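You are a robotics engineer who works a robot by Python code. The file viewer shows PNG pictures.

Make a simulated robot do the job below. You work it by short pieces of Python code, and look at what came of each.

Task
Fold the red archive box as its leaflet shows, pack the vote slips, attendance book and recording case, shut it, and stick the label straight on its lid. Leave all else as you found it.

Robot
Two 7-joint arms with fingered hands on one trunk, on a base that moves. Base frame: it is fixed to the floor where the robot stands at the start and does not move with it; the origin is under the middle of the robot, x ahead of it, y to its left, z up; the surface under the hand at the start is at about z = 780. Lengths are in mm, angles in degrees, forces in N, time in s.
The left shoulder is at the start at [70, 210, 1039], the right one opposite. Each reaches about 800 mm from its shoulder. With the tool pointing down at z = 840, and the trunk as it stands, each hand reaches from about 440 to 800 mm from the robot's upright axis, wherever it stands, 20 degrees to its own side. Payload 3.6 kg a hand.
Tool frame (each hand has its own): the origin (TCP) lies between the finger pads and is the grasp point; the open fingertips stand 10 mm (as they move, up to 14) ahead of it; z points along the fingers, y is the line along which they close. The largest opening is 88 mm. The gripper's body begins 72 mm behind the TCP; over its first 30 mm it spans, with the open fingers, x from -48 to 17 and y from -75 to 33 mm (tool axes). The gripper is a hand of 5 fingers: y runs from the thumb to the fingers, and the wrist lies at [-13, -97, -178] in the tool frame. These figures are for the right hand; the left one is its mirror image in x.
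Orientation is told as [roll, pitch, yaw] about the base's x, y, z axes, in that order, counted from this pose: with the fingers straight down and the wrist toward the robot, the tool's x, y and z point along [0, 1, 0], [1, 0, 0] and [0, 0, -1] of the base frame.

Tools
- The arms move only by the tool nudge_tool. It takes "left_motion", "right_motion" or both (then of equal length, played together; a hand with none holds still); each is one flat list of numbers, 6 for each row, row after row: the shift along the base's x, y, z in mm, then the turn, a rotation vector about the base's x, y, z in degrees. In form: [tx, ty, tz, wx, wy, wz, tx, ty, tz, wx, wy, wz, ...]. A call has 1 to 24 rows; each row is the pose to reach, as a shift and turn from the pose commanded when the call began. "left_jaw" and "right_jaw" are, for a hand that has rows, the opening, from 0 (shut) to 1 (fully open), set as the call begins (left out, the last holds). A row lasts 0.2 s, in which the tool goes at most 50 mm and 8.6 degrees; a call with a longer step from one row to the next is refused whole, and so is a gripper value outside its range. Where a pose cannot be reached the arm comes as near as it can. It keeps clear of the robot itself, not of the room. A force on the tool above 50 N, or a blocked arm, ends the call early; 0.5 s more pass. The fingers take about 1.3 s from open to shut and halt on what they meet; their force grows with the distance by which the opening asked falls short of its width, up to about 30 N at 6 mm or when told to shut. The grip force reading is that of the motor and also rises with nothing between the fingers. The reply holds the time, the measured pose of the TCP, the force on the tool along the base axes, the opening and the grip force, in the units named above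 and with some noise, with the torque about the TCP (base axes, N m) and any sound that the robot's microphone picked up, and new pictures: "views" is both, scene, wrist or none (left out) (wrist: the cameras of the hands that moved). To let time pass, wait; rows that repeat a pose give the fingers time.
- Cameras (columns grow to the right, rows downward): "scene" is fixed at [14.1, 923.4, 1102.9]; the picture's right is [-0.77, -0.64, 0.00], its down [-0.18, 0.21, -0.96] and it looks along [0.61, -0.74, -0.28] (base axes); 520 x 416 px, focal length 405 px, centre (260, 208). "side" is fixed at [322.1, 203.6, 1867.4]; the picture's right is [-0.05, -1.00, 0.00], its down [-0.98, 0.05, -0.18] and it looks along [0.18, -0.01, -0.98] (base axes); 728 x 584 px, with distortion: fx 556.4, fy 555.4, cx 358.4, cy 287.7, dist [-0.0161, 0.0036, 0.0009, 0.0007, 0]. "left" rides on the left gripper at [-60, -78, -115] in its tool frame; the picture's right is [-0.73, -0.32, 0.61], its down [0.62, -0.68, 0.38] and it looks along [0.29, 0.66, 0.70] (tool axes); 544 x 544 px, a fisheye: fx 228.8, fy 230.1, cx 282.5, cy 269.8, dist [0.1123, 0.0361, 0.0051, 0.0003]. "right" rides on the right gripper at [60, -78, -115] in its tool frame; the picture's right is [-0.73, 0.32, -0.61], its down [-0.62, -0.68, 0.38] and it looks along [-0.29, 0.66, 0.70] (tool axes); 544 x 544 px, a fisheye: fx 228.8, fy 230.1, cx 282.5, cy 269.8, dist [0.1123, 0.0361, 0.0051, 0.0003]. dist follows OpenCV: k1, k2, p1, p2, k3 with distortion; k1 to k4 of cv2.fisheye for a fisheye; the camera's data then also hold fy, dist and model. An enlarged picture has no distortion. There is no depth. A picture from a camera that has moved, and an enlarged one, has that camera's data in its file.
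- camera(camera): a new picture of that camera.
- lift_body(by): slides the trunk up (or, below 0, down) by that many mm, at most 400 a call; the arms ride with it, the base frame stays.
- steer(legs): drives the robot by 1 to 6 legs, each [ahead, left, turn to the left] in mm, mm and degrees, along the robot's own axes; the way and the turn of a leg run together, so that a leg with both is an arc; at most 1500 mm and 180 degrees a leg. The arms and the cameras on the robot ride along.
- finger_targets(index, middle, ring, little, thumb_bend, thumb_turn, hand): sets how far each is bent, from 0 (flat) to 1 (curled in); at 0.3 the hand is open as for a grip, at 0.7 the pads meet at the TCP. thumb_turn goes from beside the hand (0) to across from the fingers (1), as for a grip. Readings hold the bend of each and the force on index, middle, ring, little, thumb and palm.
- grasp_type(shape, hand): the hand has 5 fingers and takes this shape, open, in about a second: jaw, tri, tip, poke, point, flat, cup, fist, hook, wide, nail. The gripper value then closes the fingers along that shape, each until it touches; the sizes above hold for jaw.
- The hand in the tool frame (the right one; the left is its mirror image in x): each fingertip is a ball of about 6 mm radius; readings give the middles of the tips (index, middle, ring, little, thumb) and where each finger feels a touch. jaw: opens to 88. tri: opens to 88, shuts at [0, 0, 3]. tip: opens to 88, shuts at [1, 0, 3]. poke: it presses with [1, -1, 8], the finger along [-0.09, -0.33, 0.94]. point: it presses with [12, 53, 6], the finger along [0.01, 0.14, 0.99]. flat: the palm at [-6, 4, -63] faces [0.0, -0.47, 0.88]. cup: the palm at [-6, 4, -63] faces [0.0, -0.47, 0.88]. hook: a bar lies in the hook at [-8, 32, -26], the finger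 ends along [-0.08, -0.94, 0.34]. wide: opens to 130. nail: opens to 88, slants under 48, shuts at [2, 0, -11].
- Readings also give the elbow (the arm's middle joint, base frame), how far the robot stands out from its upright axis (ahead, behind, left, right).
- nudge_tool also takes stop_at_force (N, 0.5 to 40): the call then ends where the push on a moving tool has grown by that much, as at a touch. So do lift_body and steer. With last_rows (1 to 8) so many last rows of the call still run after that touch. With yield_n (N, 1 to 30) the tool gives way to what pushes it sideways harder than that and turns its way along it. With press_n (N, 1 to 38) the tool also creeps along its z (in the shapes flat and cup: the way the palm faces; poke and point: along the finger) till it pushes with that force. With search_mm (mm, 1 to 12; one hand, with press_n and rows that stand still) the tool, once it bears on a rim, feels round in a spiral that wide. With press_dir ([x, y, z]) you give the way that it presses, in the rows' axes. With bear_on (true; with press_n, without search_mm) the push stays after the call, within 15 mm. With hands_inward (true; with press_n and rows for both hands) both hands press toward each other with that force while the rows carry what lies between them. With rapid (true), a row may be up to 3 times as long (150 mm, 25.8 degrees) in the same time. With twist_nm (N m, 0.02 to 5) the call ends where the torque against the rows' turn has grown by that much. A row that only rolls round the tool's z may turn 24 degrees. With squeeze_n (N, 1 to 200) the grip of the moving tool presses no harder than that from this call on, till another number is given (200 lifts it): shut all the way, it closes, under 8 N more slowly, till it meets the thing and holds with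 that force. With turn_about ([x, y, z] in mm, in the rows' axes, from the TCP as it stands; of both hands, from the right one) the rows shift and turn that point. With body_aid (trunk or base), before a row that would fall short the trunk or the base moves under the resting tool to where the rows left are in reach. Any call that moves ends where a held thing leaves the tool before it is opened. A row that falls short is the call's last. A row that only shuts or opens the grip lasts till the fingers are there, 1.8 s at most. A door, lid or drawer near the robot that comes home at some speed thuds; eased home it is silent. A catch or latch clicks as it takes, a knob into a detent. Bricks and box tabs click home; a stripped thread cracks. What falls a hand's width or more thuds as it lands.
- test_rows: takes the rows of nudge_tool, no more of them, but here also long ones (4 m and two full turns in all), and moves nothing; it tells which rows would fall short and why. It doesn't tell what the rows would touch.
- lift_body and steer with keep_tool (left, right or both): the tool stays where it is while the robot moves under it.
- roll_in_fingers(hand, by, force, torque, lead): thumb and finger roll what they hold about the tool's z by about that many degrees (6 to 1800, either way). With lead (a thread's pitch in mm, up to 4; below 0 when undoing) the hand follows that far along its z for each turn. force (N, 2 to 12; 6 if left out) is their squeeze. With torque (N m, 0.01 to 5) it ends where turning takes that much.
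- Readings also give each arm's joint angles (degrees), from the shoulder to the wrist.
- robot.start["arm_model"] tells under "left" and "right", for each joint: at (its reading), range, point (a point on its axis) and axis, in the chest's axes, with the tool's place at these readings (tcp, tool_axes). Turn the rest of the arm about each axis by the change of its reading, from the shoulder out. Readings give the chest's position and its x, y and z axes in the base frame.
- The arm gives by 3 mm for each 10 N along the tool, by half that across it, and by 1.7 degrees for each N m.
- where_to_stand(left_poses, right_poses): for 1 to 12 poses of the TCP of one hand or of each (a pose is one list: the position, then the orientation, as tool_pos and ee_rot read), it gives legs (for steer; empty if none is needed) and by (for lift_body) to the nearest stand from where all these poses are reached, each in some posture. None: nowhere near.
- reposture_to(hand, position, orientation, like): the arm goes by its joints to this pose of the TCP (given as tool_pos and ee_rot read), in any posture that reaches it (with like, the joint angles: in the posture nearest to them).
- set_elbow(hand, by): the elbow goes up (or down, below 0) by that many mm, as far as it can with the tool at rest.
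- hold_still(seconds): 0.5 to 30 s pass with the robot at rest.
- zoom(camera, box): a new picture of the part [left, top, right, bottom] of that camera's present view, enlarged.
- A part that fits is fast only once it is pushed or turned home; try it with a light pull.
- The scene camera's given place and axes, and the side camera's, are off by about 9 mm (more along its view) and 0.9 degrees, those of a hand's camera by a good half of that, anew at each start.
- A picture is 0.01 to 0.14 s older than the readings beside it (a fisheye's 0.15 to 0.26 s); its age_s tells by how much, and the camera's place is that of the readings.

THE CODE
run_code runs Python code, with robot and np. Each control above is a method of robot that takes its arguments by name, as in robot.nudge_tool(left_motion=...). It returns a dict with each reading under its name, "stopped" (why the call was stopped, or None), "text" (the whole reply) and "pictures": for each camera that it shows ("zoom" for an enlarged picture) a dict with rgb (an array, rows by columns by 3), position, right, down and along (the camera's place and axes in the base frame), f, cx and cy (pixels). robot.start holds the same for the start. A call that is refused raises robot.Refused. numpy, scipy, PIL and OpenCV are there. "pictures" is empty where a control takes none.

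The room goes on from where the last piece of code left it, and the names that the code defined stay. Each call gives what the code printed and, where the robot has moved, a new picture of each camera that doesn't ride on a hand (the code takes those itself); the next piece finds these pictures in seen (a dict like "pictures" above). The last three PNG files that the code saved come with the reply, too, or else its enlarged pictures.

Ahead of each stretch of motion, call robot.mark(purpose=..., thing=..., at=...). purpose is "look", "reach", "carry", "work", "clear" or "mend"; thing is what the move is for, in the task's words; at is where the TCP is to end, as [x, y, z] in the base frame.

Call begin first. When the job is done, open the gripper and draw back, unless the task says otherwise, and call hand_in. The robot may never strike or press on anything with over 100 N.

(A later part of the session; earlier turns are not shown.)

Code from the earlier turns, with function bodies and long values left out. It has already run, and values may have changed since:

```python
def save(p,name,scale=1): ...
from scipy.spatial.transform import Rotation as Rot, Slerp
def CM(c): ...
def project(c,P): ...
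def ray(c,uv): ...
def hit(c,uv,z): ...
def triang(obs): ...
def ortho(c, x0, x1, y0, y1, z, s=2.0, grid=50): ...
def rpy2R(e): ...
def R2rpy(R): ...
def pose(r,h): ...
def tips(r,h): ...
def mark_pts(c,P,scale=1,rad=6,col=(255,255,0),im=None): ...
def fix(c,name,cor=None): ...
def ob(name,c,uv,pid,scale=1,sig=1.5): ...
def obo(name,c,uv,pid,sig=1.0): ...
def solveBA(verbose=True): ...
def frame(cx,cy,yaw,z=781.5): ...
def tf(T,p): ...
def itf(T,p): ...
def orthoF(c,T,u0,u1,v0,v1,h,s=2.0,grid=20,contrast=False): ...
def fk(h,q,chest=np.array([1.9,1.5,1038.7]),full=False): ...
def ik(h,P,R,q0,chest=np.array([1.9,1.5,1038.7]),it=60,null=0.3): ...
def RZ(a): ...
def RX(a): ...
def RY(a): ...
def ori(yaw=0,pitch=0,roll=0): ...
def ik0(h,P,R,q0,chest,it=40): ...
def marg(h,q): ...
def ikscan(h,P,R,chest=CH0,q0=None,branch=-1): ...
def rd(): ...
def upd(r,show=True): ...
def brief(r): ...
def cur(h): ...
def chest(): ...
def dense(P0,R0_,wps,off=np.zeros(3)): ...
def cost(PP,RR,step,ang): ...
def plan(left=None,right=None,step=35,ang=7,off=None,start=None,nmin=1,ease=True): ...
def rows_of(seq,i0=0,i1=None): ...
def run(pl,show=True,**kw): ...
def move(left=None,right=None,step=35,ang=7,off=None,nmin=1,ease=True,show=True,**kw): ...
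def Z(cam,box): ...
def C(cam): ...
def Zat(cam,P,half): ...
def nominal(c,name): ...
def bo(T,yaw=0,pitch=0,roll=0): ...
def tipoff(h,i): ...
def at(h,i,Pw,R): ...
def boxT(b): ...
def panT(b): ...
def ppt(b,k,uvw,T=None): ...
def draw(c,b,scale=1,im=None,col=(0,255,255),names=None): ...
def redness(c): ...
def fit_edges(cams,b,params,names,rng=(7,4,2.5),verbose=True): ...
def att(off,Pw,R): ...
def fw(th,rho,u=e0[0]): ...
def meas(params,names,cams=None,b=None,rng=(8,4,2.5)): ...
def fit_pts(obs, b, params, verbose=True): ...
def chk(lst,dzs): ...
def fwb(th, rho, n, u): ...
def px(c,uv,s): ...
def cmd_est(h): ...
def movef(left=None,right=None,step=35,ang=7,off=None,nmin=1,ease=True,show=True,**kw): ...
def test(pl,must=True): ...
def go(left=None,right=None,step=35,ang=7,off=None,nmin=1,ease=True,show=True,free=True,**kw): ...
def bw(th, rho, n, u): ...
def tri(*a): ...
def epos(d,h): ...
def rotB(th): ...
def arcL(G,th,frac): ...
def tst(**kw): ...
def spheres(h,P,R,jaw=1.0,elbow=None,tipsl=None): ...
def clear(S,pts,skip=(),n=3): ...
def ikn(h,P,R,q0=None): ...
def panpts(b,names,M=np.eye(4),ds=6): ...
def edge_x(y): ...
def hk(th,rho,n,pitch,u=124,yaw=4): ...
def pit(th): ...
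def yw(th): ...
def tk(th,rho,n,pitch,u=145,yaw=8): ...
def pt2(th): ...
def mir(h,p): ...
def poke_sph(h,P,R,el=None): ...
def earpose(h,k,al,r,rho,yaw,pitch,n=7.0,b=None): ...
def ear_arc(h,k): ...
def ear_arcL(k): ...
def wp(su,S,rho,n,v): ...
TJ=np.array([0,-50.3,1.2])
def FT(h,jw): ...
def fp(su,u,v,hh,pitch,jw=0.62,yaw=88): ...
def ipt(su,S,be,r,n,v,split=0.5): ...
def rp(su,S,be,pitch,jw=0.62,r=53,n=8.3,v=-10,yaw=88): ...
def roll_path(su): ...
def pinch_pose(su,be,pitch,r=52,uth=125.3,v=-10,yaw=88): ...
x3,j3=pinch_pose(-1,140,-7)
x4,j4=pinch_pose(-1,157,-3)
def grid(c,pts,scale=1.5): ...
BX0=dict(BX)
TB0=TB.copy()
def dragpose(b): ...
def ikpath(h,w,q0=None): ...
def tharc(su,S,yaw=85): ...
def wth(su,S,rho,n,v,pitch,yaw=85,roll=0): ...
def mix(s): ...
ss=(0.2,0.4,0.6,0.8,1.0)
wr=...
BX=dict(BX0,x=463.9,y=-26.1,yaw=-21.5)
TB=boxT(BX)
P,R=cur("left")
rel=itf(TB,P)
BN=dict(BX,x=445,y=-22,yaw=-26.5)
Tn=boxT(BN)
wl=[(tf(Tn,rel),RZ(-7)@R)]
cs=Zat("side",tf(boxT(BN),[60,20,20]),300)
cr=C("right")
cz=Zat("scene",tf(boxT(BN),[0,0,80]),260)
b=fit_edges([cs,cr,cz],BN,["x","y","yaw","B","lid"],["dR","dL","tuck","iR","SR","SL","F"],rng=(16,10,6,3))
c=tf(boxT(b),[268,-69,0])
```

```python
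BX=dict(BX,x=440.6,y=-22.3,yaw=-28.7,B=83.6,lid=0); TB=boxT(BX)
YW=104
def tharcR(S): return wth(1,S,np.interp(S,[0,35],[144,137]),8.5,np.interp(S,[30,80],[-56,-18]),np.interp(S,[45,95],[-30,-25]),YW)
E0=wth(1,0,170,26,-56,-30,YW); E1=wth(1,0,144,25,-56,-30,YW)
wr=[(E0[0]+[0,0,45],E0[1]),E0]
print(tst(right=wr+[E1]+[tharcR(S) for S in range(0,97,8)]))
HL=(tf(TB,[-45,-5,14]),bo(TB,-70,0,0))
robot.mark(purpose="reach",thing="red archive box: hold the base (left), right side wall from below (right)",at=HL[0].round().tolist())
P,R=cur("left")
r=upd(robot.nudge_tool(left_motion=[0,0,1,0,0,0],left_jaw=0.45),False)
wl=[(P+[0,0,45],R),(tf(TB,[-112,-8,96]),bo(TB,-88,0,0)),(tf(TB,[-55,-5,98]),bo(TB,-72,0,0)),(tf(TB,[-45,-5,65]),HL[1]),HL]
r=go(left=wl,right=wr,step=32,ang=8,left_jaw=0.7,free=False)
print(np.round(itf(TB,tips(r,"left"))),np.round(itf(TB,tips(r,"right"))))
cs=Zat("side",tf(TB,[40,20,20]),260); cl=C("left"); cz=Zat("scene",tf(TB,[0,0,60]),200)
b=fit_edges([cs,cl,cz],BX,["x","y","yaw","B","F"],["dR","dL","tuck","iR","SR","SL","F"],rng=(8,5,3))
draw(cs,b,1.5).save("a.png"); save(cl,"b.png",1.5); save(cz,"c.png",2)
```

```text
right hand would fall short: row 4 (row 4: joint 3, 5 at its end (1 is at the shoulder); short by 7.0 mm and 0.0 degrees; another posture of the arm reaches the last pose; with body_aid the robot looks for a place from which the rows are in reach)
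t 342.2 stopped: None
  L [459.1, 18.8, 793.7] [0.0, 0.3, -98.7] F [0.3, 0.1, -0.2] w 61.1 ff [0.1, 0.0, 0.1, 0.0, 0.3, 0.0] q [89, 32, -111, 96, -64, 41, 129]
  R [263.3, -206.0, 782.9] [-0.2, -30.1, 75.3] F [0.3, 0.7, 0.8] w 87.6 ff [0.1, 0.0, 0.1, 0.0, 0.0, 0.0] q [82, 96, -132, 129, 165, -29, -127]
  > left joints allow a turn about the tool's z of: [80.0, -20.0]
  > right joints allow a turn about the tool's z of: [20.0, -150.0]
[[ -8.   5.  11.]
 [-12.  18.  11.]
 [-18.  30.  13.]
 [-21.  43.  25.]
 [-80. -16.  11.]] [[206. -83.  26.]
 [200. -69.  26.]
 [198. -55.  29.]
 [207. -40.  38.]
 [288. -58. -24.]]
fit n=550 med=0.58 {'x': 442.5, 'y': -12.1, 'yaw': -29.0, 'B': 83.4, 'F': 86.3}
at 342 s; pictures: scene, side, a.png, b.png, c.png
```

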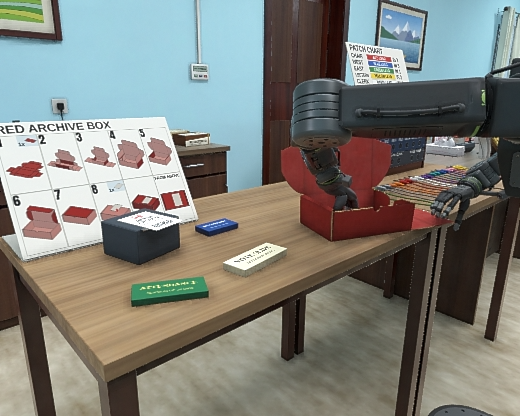

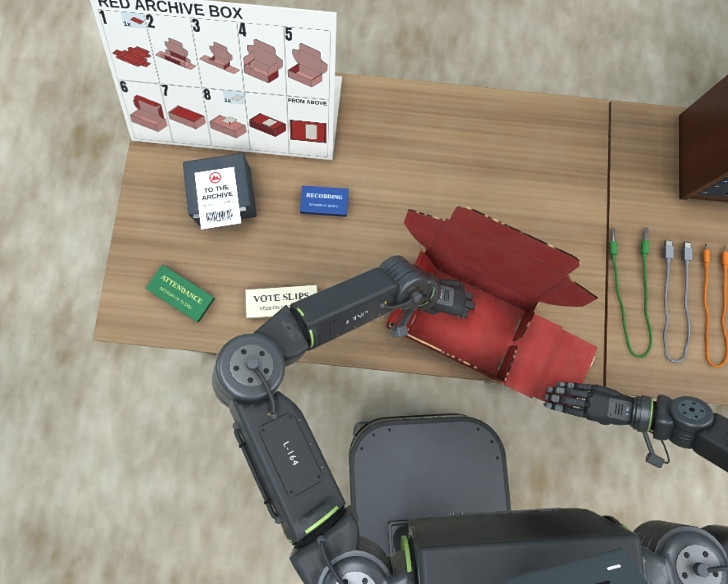

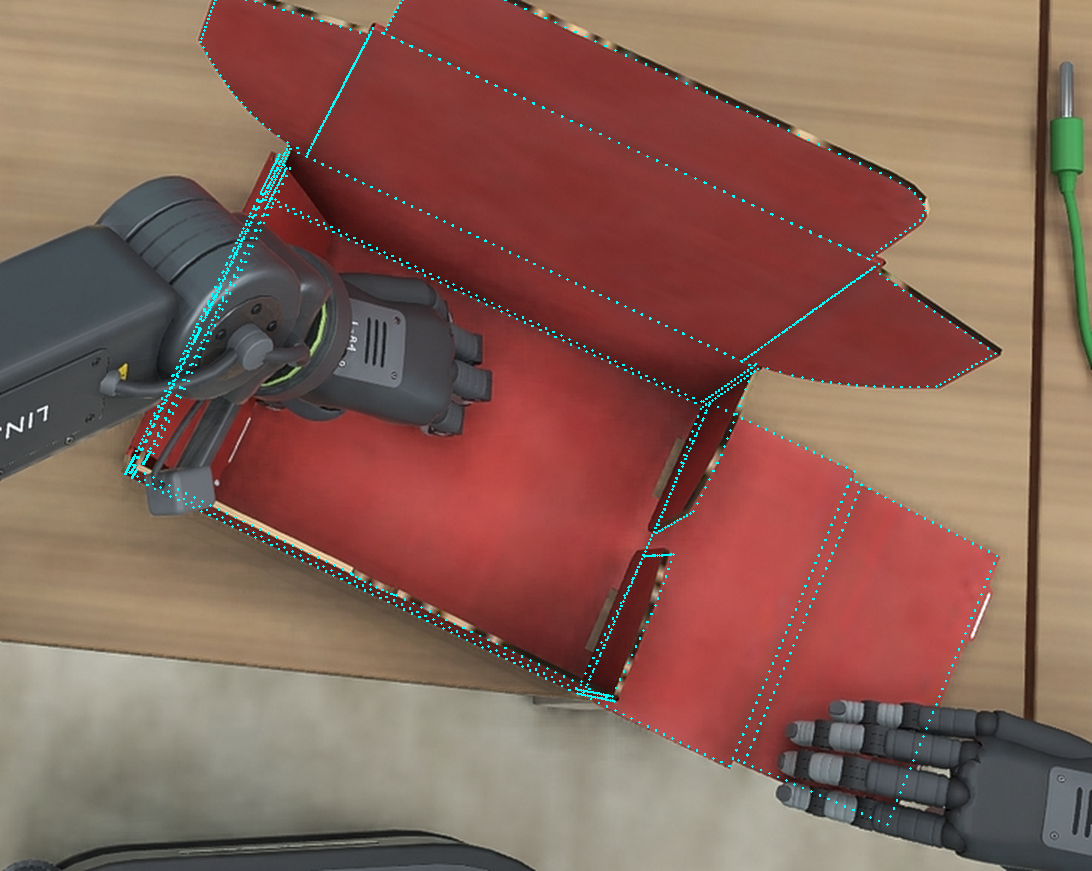

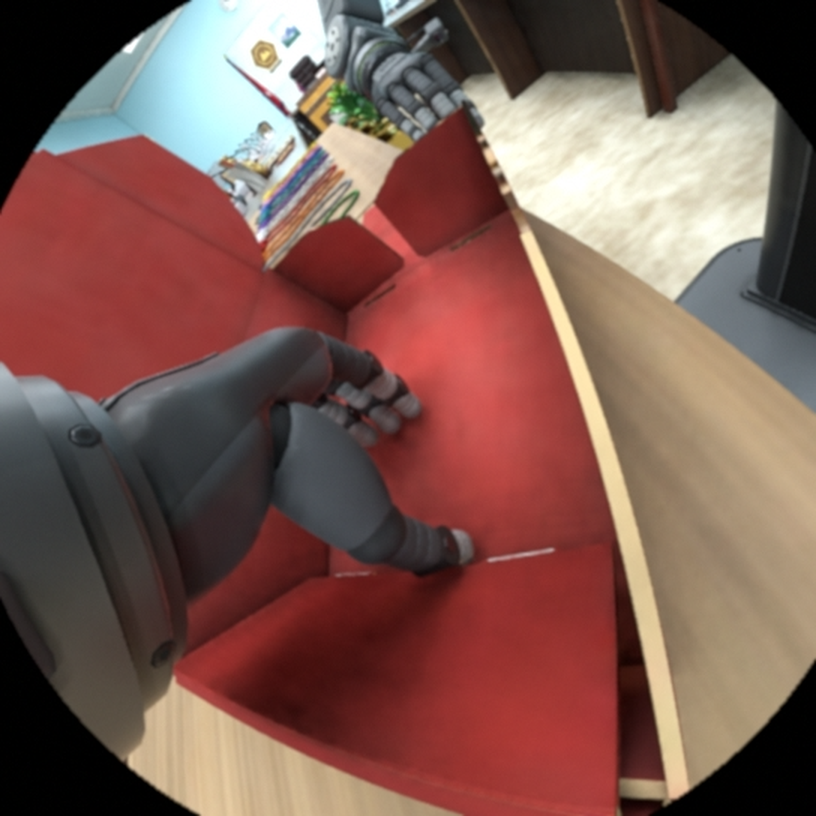

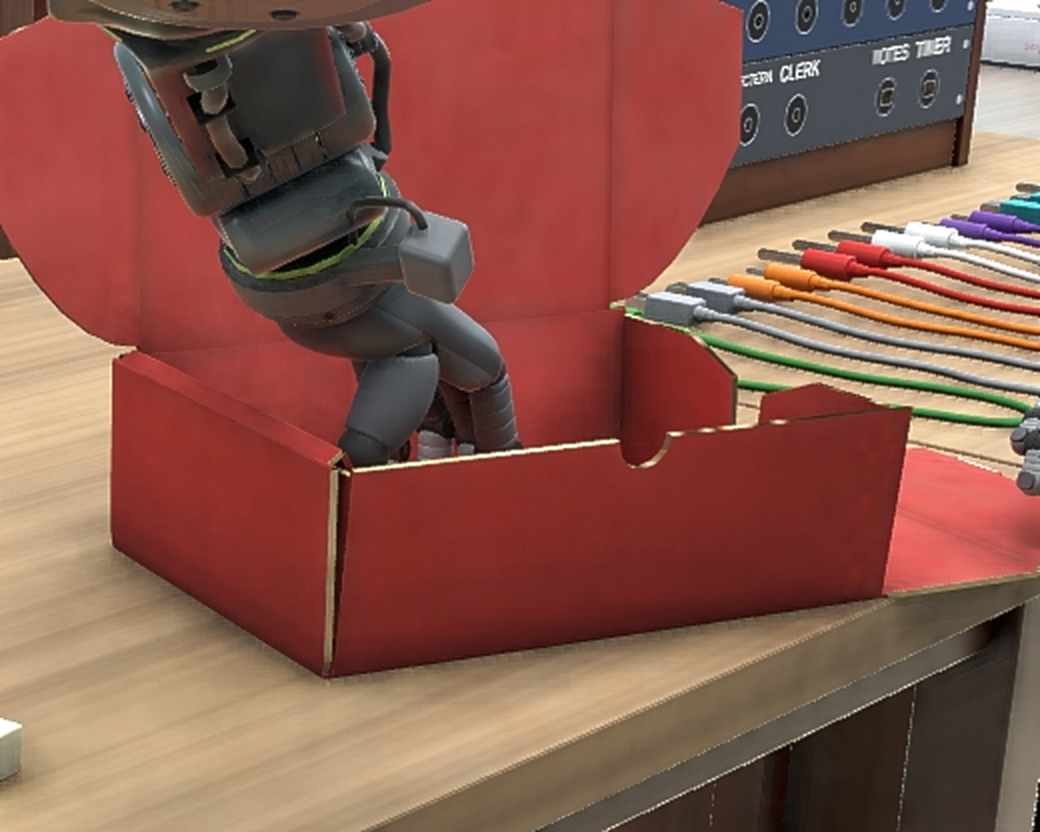

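```python
BX.update(x=442.5,y=-12.1,yaw=-29.0,B=83.4,F=86.3); TB=boxT(BX)
save(Z("side",[292,28,338,92]),"a.png",1.5)
save(Zat("side",tf(TB,[112,-38,3]),28),"b.png",1.5)
save(Zat("scene",tf(TB,[-114,-72,66]),30),"c.png",2)
```

```text
at 342 s; pictures: a.png, b.png, c.png
```

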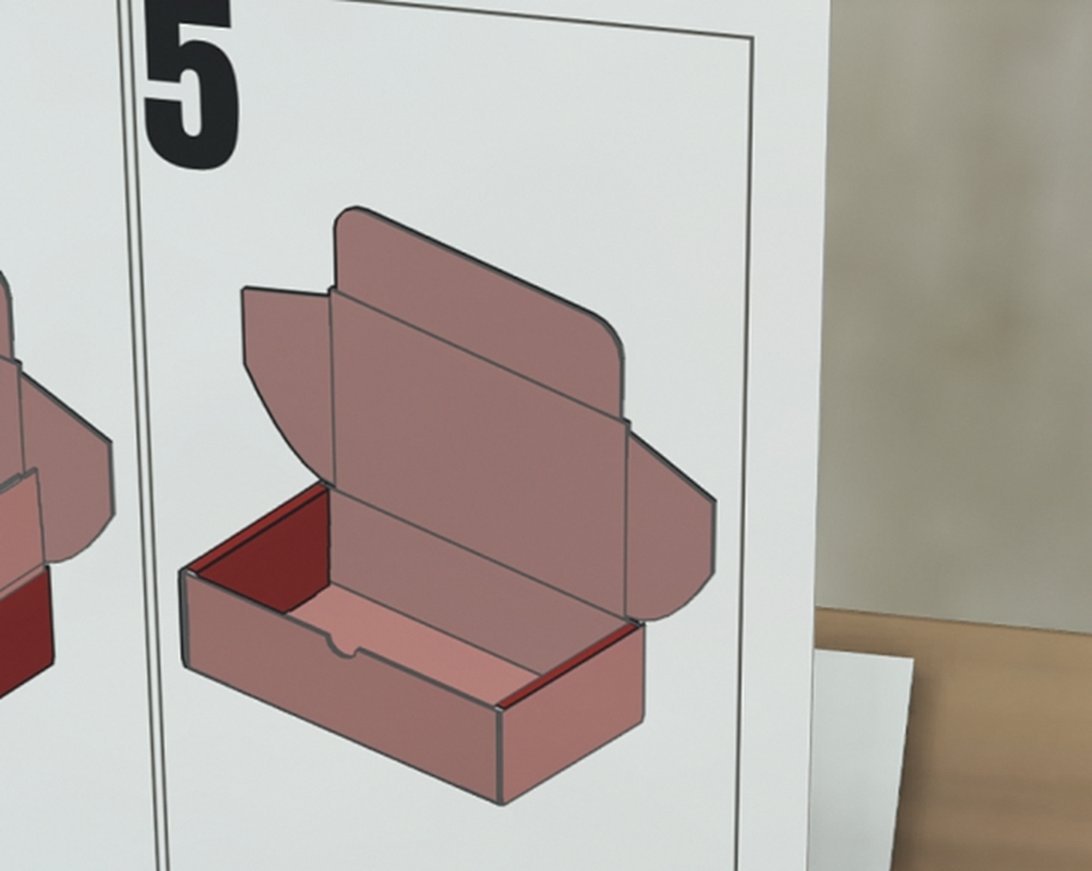

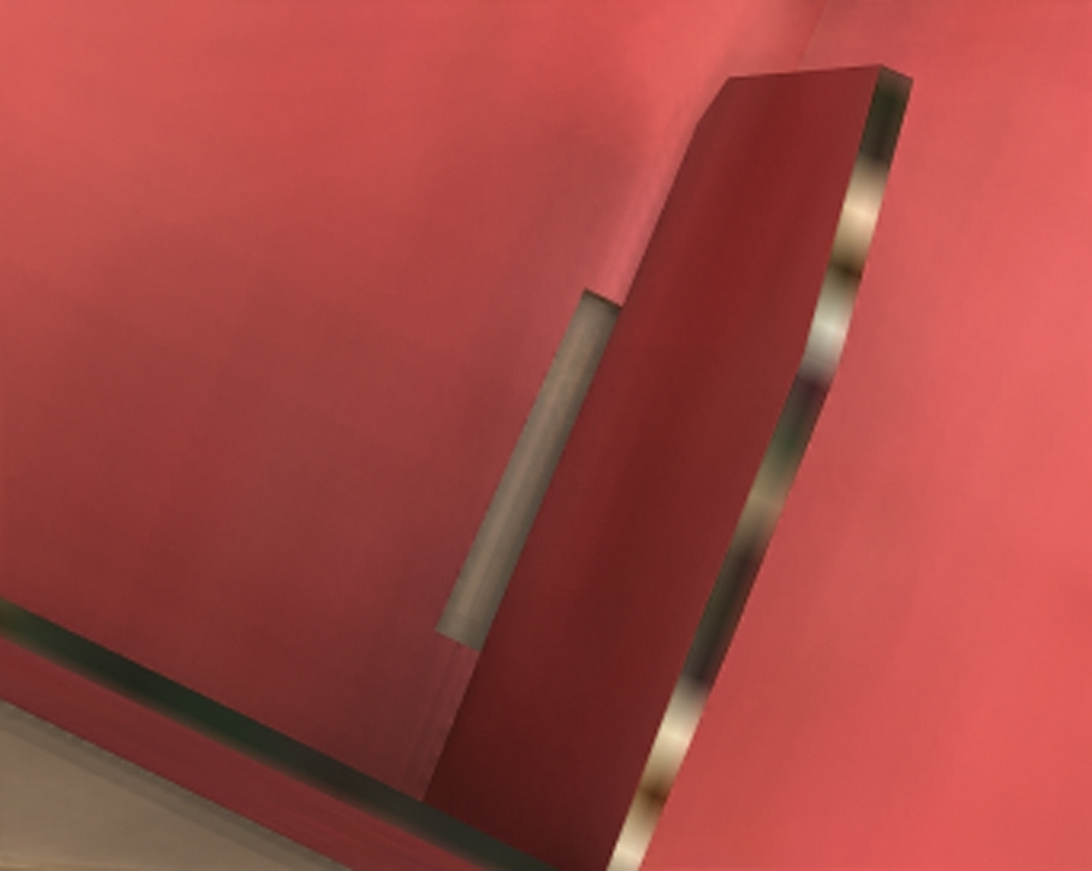

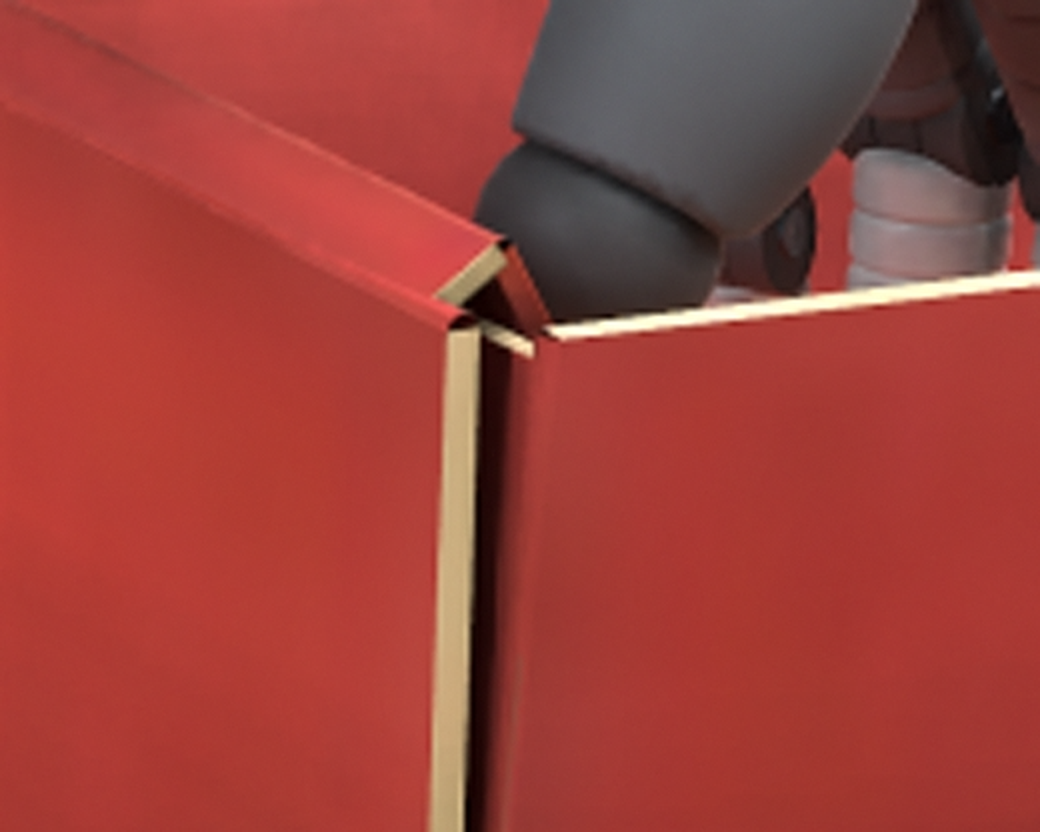

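```python
save(Zat("left",tf(TB,[-84,-42,8]),30),"a.png",1.5)
save(Zat("left",tf(TB,[112,0,3]),70),"b.png",1.5)
save(Zat("right",tf(TB,[270,-40,3]),25),"c.png",1.5)
```

```text
at 342 s; pictures: a.png, b.png, c.png
```

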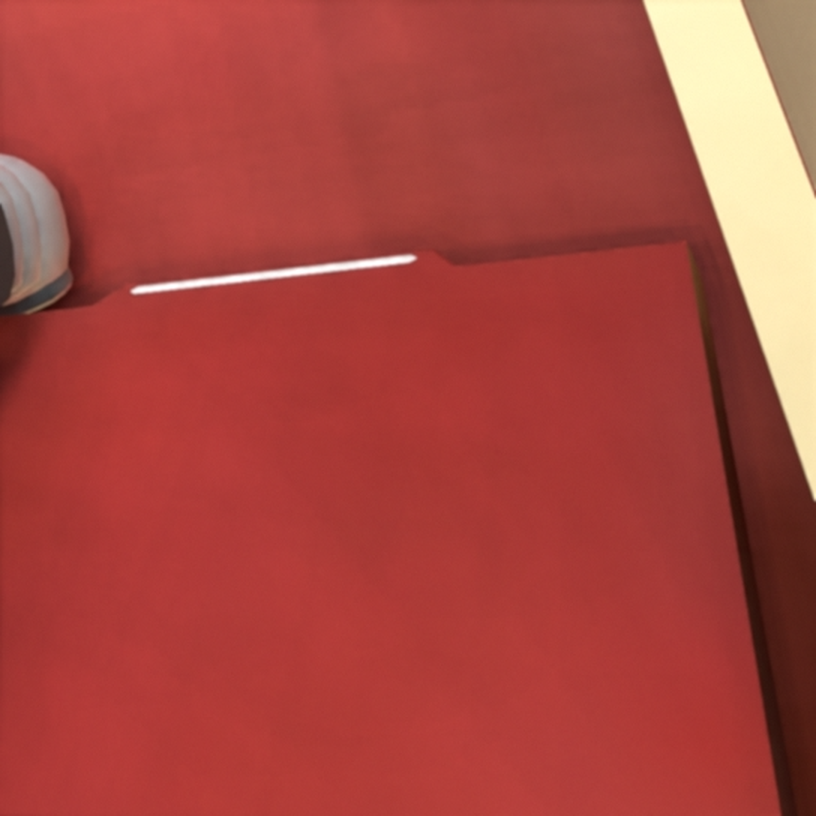

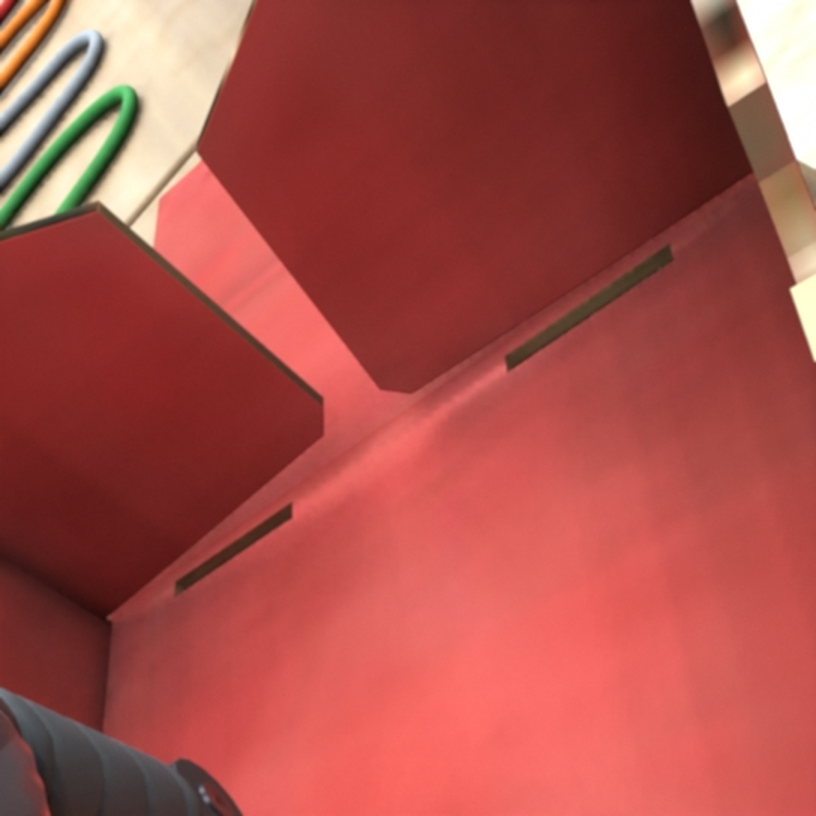

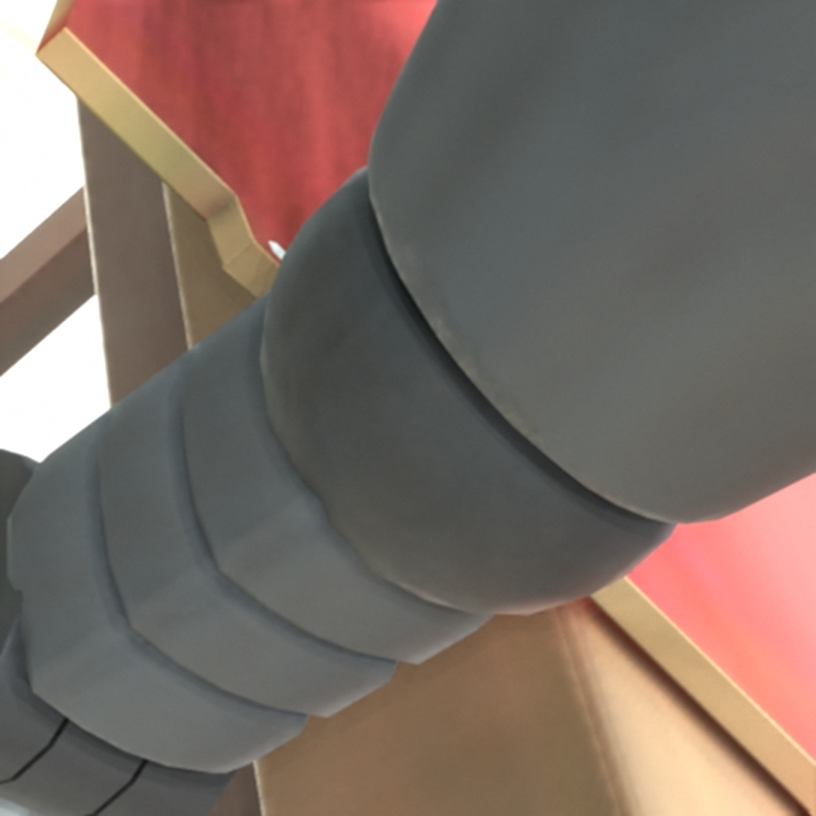

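```python
robot.mark(purpose="work",thing="red archive box: hold the base and raise the right side wall",at=tharcR(96)[0].round().tolist())
r=upd(robot.nudge_tool(left_motion=[0,0,-3,0,0,0]*3,press_n=24,bear_on=True),False)
cs=Zat("side",tf(TB,[40,20,20]),260); cl=C("left"); cz=Zat("scene",tf(TB,[0,0,60]),200)
b=fit_edges([cs,cl,cz],BX,["x","y","yaw","B","F"],["dR","dL","tuck","iR","SR","F"],rng=(5,3))
BX.update(x=b["x"],y=b["y"],yaw=b["yaw"]); TB=boxT(BX)
for yw_,p0,n0 in ((104,-30,22),(104,-26,22),(100,-26,22),(108,-26,22)):
    f=lambda S:wth(1,S,np.interp(S,[0,35],[144,137]),8.5,np.interp(S,[30,80],[-57,-18]),np.interp(S,[0,30,45,95],[p0,-30,-30,-25]),yw_)
    w=[wth(1,0,144,n0,-57,p0,yw_)]+[f(S) for S in range(0,97,8)]
    print(yw_,p0,tst(right=w)[:150])
c=tf(TB,[261.5,-57,0]); print("thumb beyond table edge",edge_x(c[1])-c[0])
```

```text
fit n=474 med=0.46 {'x': 441.7, 'y': -13.0, 'yaw': -29.0, 'B': 83.3, 'F': 86.5}
104 -30 every row is in reach
104 -26 every row is in reach
100 -26 every row is in reach
108 -26 every row is in reach
thumb beyond table edge 39.88049194280586
at 343 s; pictures: scene, side, 588_zoom.png, 590_zoom.png
```

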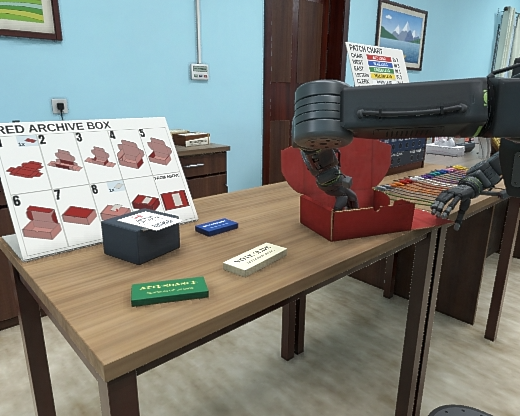

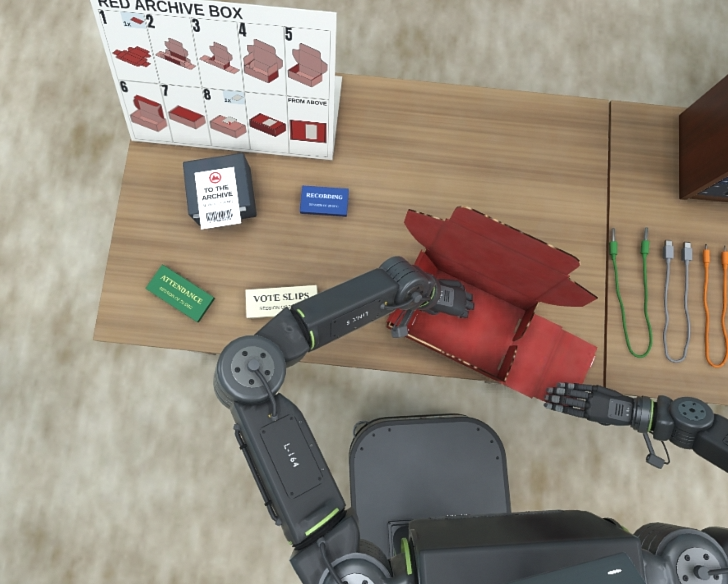

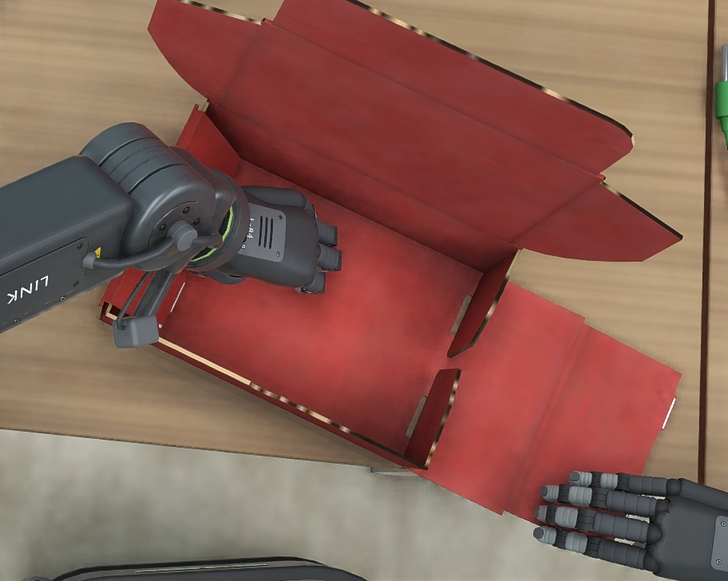

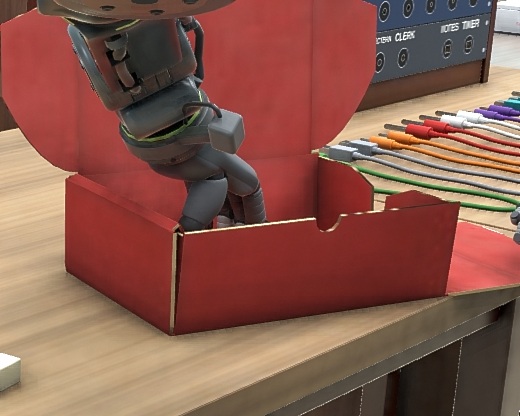

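```python
f=lambda S:wth(1,S,np.interp(S,[0,35],[144,137]),8.5,np.interp(S,[30,80],[-57,-18]),np.interp(S,[45,95],[-30,-25]),104)
w=[wth(1,0,156,24,-57,-30,104),wth(1,0,144,21,-57,-30,104)]+[f(S) for S in range(0,97,4)]
r=go(right=w,step=20,ang=6)
print(r["right_touch"],np.round(itf(TB,tips(r,"right"))))
cs=Zat("side",tf(TB,[100,20,20]),200); cl=C("left"); cr=C("right")
b=dict(BX,SR=90,pR=7,iR=7)
draw(cs,b,1.5,names=["SR","iR","base"]).save("a.png"); draw(cl,b,1.5,names=["SR","iR","base"]).save("b.png")
```

```text
TEST: right hand would fall short: row 2 (row 2: joint 3, 5 at its end (1 is at the shoulder); short by 9.0 mm and 0.0 degrees; another posture of the arm reaches the last pose; with body_aid the robot looks for a place from which the rows are in reach)
Traceback (most recent call last):
  File "code115", line 3, in <module>
    r=go(right=w,step=20,ang=6)
  File "code39", line 14, in go
    pl=plan(left,right,step,ang,off,st,nmin,ease); test(pl); return run(pl,show,**kw)
                                                   ~~~~^^^^
  File "code39", line 10, in test
    if must: raise RuntimeError("out of reach, nothing moved")
             ^^^^^^^^^^^^^^^^^^^^^^^^^^^^^^^^^^^^^^^^^^^^^^^^^
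RuntimeError: out of reach, nothing moved
at 343 s; pictures: scene, side
```

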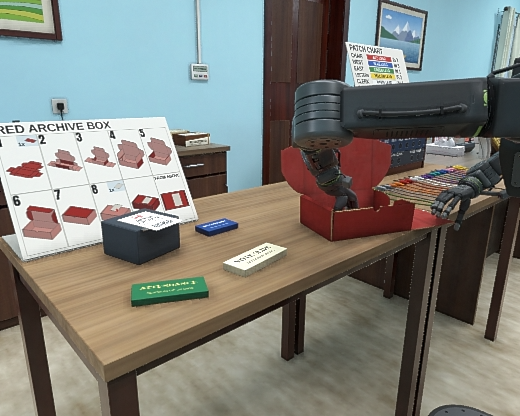

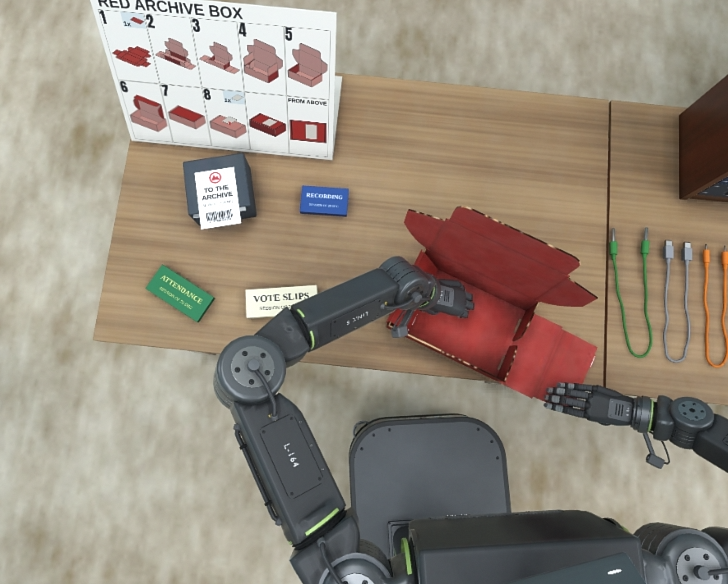

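```python
for yw_,p0 in ((104,-25),(100,-25),(100,-22),(108,-22)):
    f=lambda S:wth(1,S,np.interp(S,[0,35],[144.5,137]),8.5,np.interp(S,[30,80],[-57,-18]),np.interp(S,[0,30,45,95],[p0,-29,-30,-25]),yw_)
    w=[wth(1,0,144.5,21,-57,p0,yw_)]+[f(S) for S in range(0,97,4)]
    pl=plan(None,w,20,6,None,None); ok=test(pl,False); print(yw_,p0,ok)
    if ok: break
assert ok
r=run(pl)
print(r["right_touch"],np.round(itf(TB,tips(r,"right"))))
cs=Zat("side",tf(TB,[100,20,20]),200); cl=C("left"); cr=C("right")
b=dict(BX,SR=90,pR=7,iR=7)
draw(cs,b,1.5,names=["SR","iR","base"]).save("a.png"); draw(cl,b,1.5,names=["SR","iR","base"]).save("b.png")
```

```text
104 -25 True
t 348.2 stopped: None
  L [459.1, 17.9, 792.3] [0.1, -0.2, -98.6] F [-0.4, -0.5, 24.3] w 56.9 ff [7.2, 6.5, 0.0, 0.1, 11.1, 0.0] q [88, 31, -110, 95, -63, 41, 128]
  R [384.9, -57.3, 940.3] [0.1, -25.0, 75.2] F [-0.4, -0.6, 0.7] w 85.5 ff [0.0, 0.1, 0.1, 0.1, 0.8, 0.0] q [100, 64, -109, 134, 103, -19, -19]
  > right joints allow a turn about the tool's z of: [0.0, 0.0]
[None, None, None, None, [-1.1, -44.4, 5.1]] [[ 24. -45. 179.]
 [ 19. -31. 179.]
 [ 16. -17. 182.]
 [ 21.  -2. 196.]
 [110. -18. 138.]]
at 348 s; pictures: scene, side, a.png, b.png
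```

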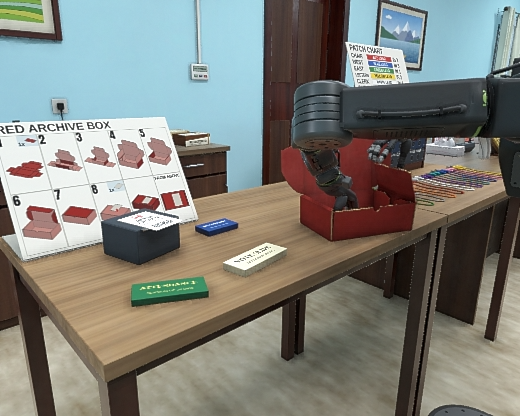

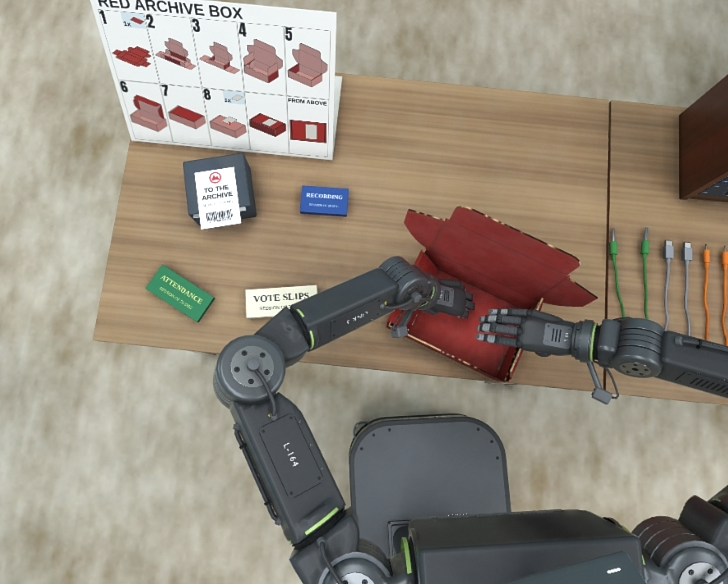

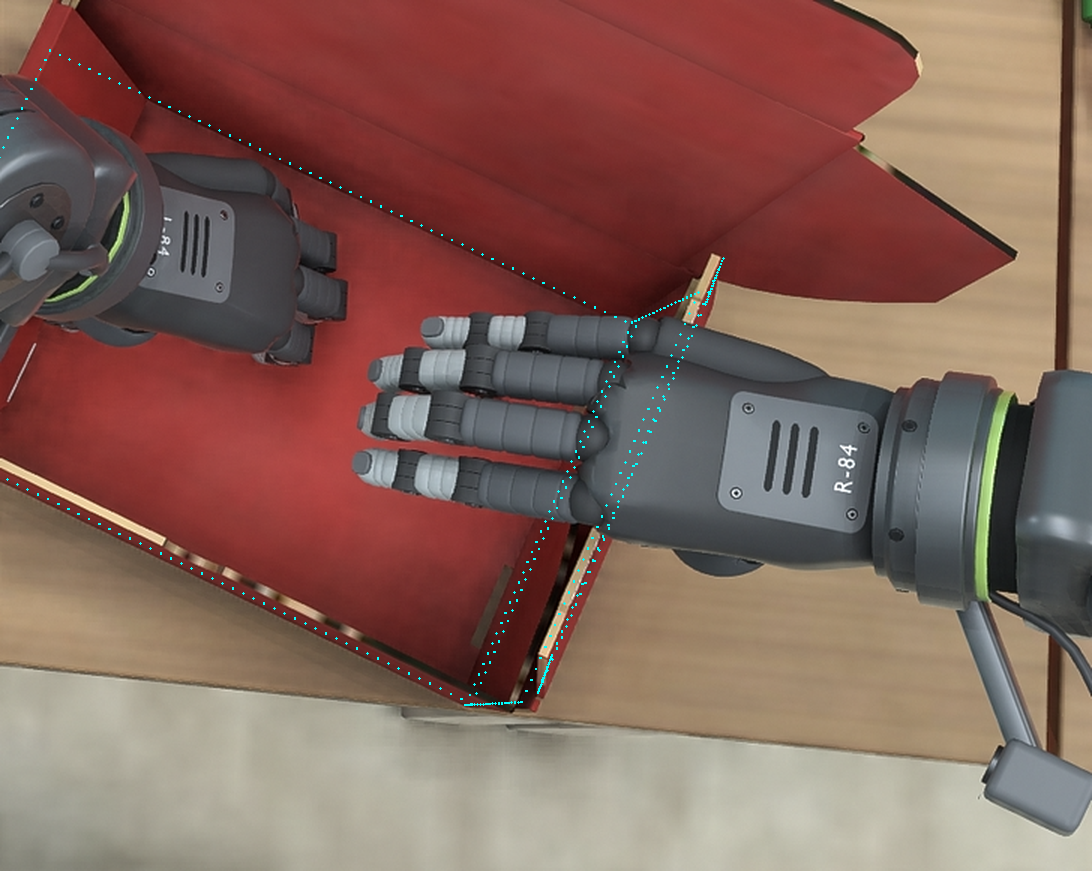

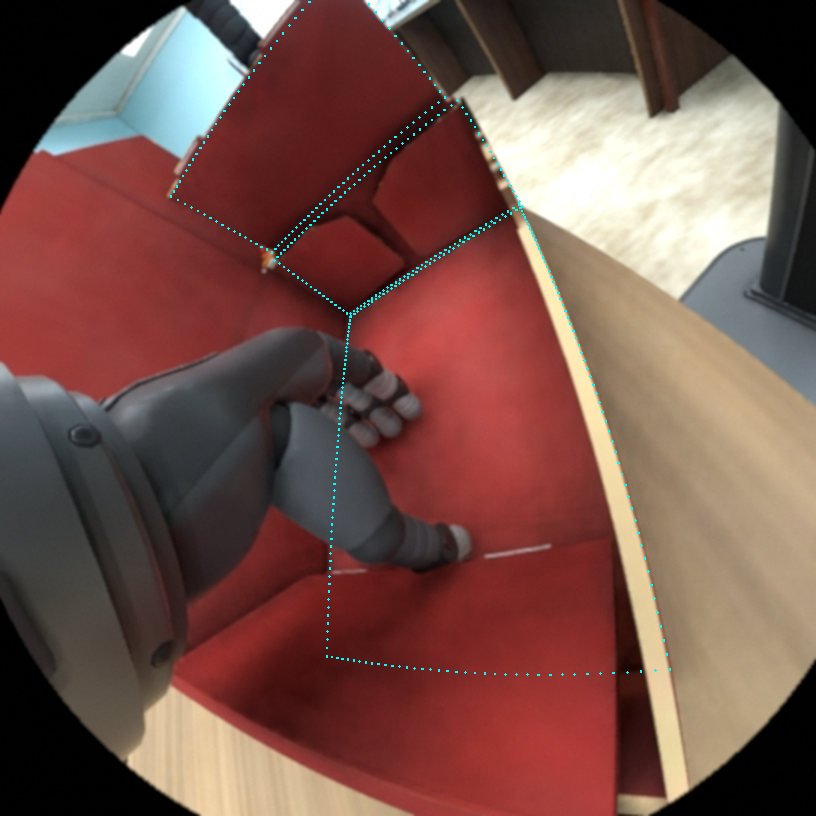

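```python
def roll_pathR(yw0,p0):
    w=[rp(1,56,5,p0,r=72,n=26,yaw=yw0),rp(1,56,5,p0,r=54,n=16,yaw=yw0)]
    w+=[rp(1,S,np.interp(S,[56,90],[5,12]),np.interp(S,[56,90],[p0,-32]),yaw=np.interp(S,[56,90],[yw0,94])) for S in range(60,91,5)]
    w+=[rp(1,90,be,np.interp(be,[12,90],[-32,-22]),yaw=np.interp(be,[12,90],[94,90])) for be in range(20,91,10)]
    return w
for yw0,p0 in ((96,-42),(100,-40),(100,-37),(104,-36)):
    w1=[wth(1,S,137,8.5,-18,np.interp(S,[45,95],[p0,-25]),102) for S in (88,78,68,58)]+[fp(1,185,-14,166,p0,yaw=yw0),fp(1,222,-12,148,p0,yaw=yw0)]
    w2=roll_pathR(yw0,p0)
    t=tst(right=w1+w2+[pinch_pose(1,140,-7,yaw=90)[0],(tf(TB,[115,-8,16]),bo(TB,90,8,0))]); print(yw0,p0,t[:200])
    if t.startswith("every"): break
assert t.startswith("every")
robot.mark(purpose="reach",thing="red archive box: right inner side panel",at=w1[-1][0].round().tolist())
r=go(right=w1,step=32,ang=7,right_jaw=0.62)
cs=Zat("side",tf(TB,[100,20,20]),200); cl=C("left"); cr=C("right")
b=fit_edges([cl,cr,cs],dict(BX,SR=57,pR=2,iR=2),["SR","pR"],["SR","iR"],rng=(14,8,4,2.5))
draw(cs,b,1.5,names=["SR","iR","base"]).save("a.png"); draw(cr,b,1.5,names=["SR","iR","base"]).save("b.png")
```

```text
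96 -42 every row is in reach
t 350.5 stopped: None
  L [459.0, 17.8, 792.3] [0.2, -0.2, -98.6] F [-0.5, -0.2, 25.0] w 56.9 ff [8.2, 6.6, 0.1, 0.1, 10.8, 0.1] q [87, 31, -110, 95, -64, 40, 127]
  R [309.6, -228.3, 907.7] [0.0, -41.9, 66.8] F [0.5, -0.5, 0.6] w 53.2 ff [0.1, 0.0, 0.1, 0.1, 0.0, 0.0] q [100, 111, -126, 133, 161, -40, -103]
  > right joints allow a turn about the tool's z of: [30.0, -150.0]
fit n=204 med=0.96 {'SR': 54.5, 'pR': 4.0}
at 350 s; pictures: scene, side, a.png, b.png
```

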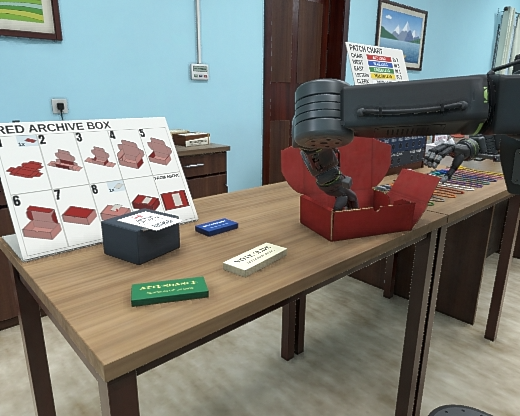

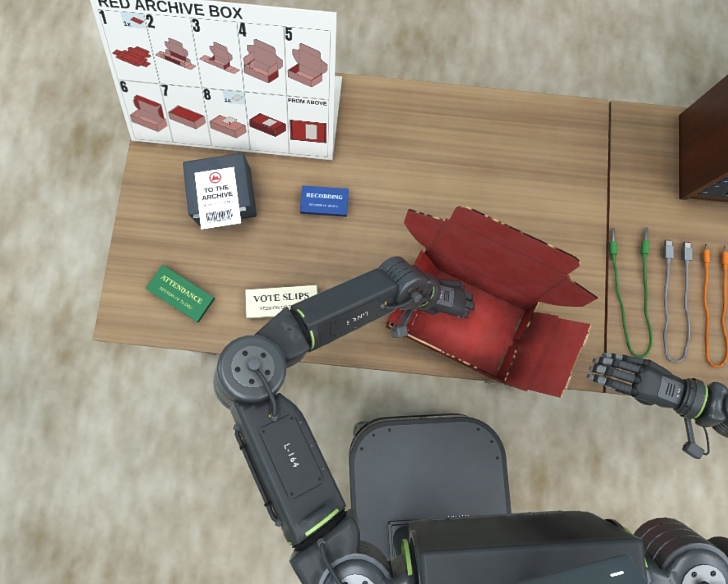

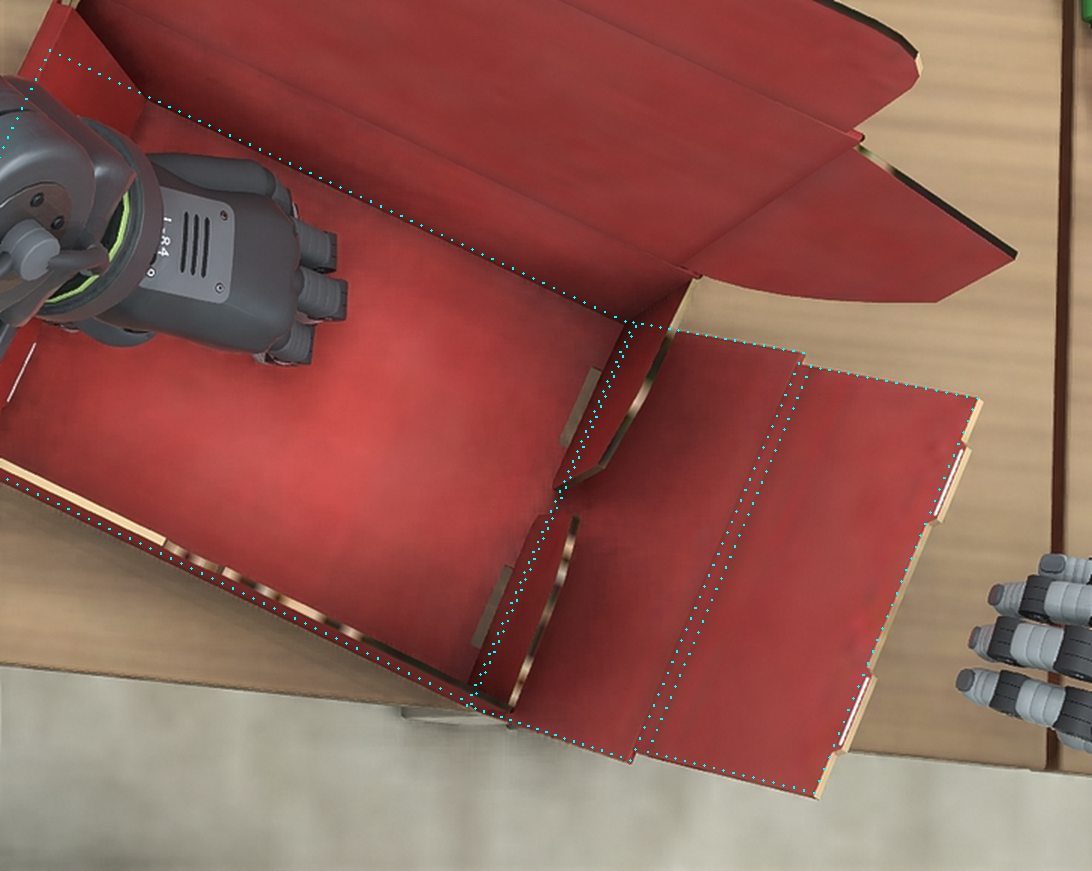

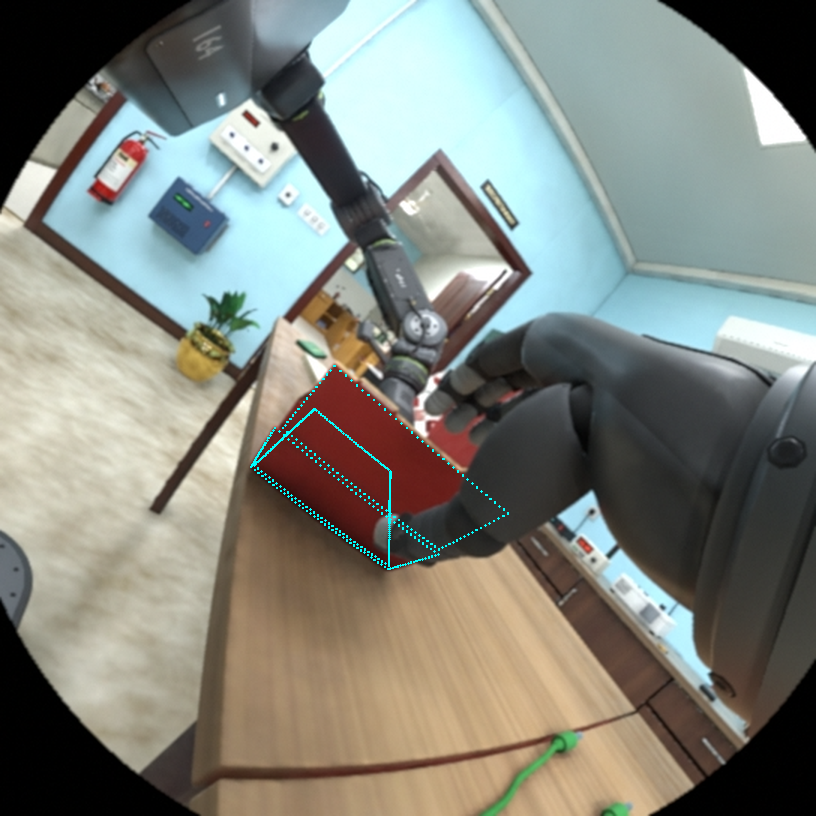

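```python
robot.mark(purpose="work",thing="red archive box: roll the right inner side panel over and down",at=tf(TB,[115,-8,16]).round().tolist())
w2=roll_pathR(96,-42)
pl=plan(None,w2,18,6,None,None)
if not test(pl,False):
    w2=roll_pathR(98,-38); pl=plan(None,w2,18,6,None,None); test(pl)
r=run(pl,False)
PP=lambda be,p,r_: pinch_pose(1,be,p,r=r_,uth=126.2,yaw=90,v=-8)
x1,_=PP(105,-17,54); x2,j2=PP(122,-11,56)
r=go(right=[x1,x2],step=14,ang=6,right_jaw=round(j2,2),free=False,ease=False,show=False)
x3,j3=PP(140,-7,58)
r=go(right=[x3],step=10,ang=6,right_jaw=round(j3,2),free=False,ease=False,show=False)
x4,j4=PP(157,-4,60)
r=go(right=[x4],step=9,ang=6,right_jaw=round(j4,2),free=False,ease=False)
print(j2,j3,j4,r["right_touch"],np.round(itf(TB,tips(r,"right"))),np.round(itf(TB,cur("right")[0])))
save(Zat("left",tf(TB,[100,0,30]),90),"a.png",1.5); save(Zat("side",tf(TB,[105,0,40]),100),"b.png",1.5); save(Zat("right",tf(TB,[114,-72,70]),25),"c.png",1.5)
```

```text
TEST: right hand would fall short: row 2, 3 (row 2: joint 3, 5 at its end (1 is at the shoulder); short by 8.0 mm and 4.0 degrees; another posture of the arm reaches the last pose; with body_aid the robot looks for a place from which the rows are in reach)
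Traceback (most recent call last):
  File "code118", line 9, in <module>
    r=go(right=[x1,x2],step=14,ang=6,right_jaw=round(j2,2),free=False,ease=False,show=False)
  File "code39", line 14, in go
    pl=plan(left,right,step,ang,off,st,nmin,ease); test(pl); return run(pl,show,**kw)
                                                   ~~~~^^^^
  File "code39", line 10, in test
    if must: raise RuntimeError("out of reach, nothing moved")
             ^^^^^^^^^^^^^^^^^^^^^^^^^^^^^^^^^^^^^^^^^^^^^^^^^
RuntimeError: out of reach, nothing moved
at 354 s; pictures: scene, side
```

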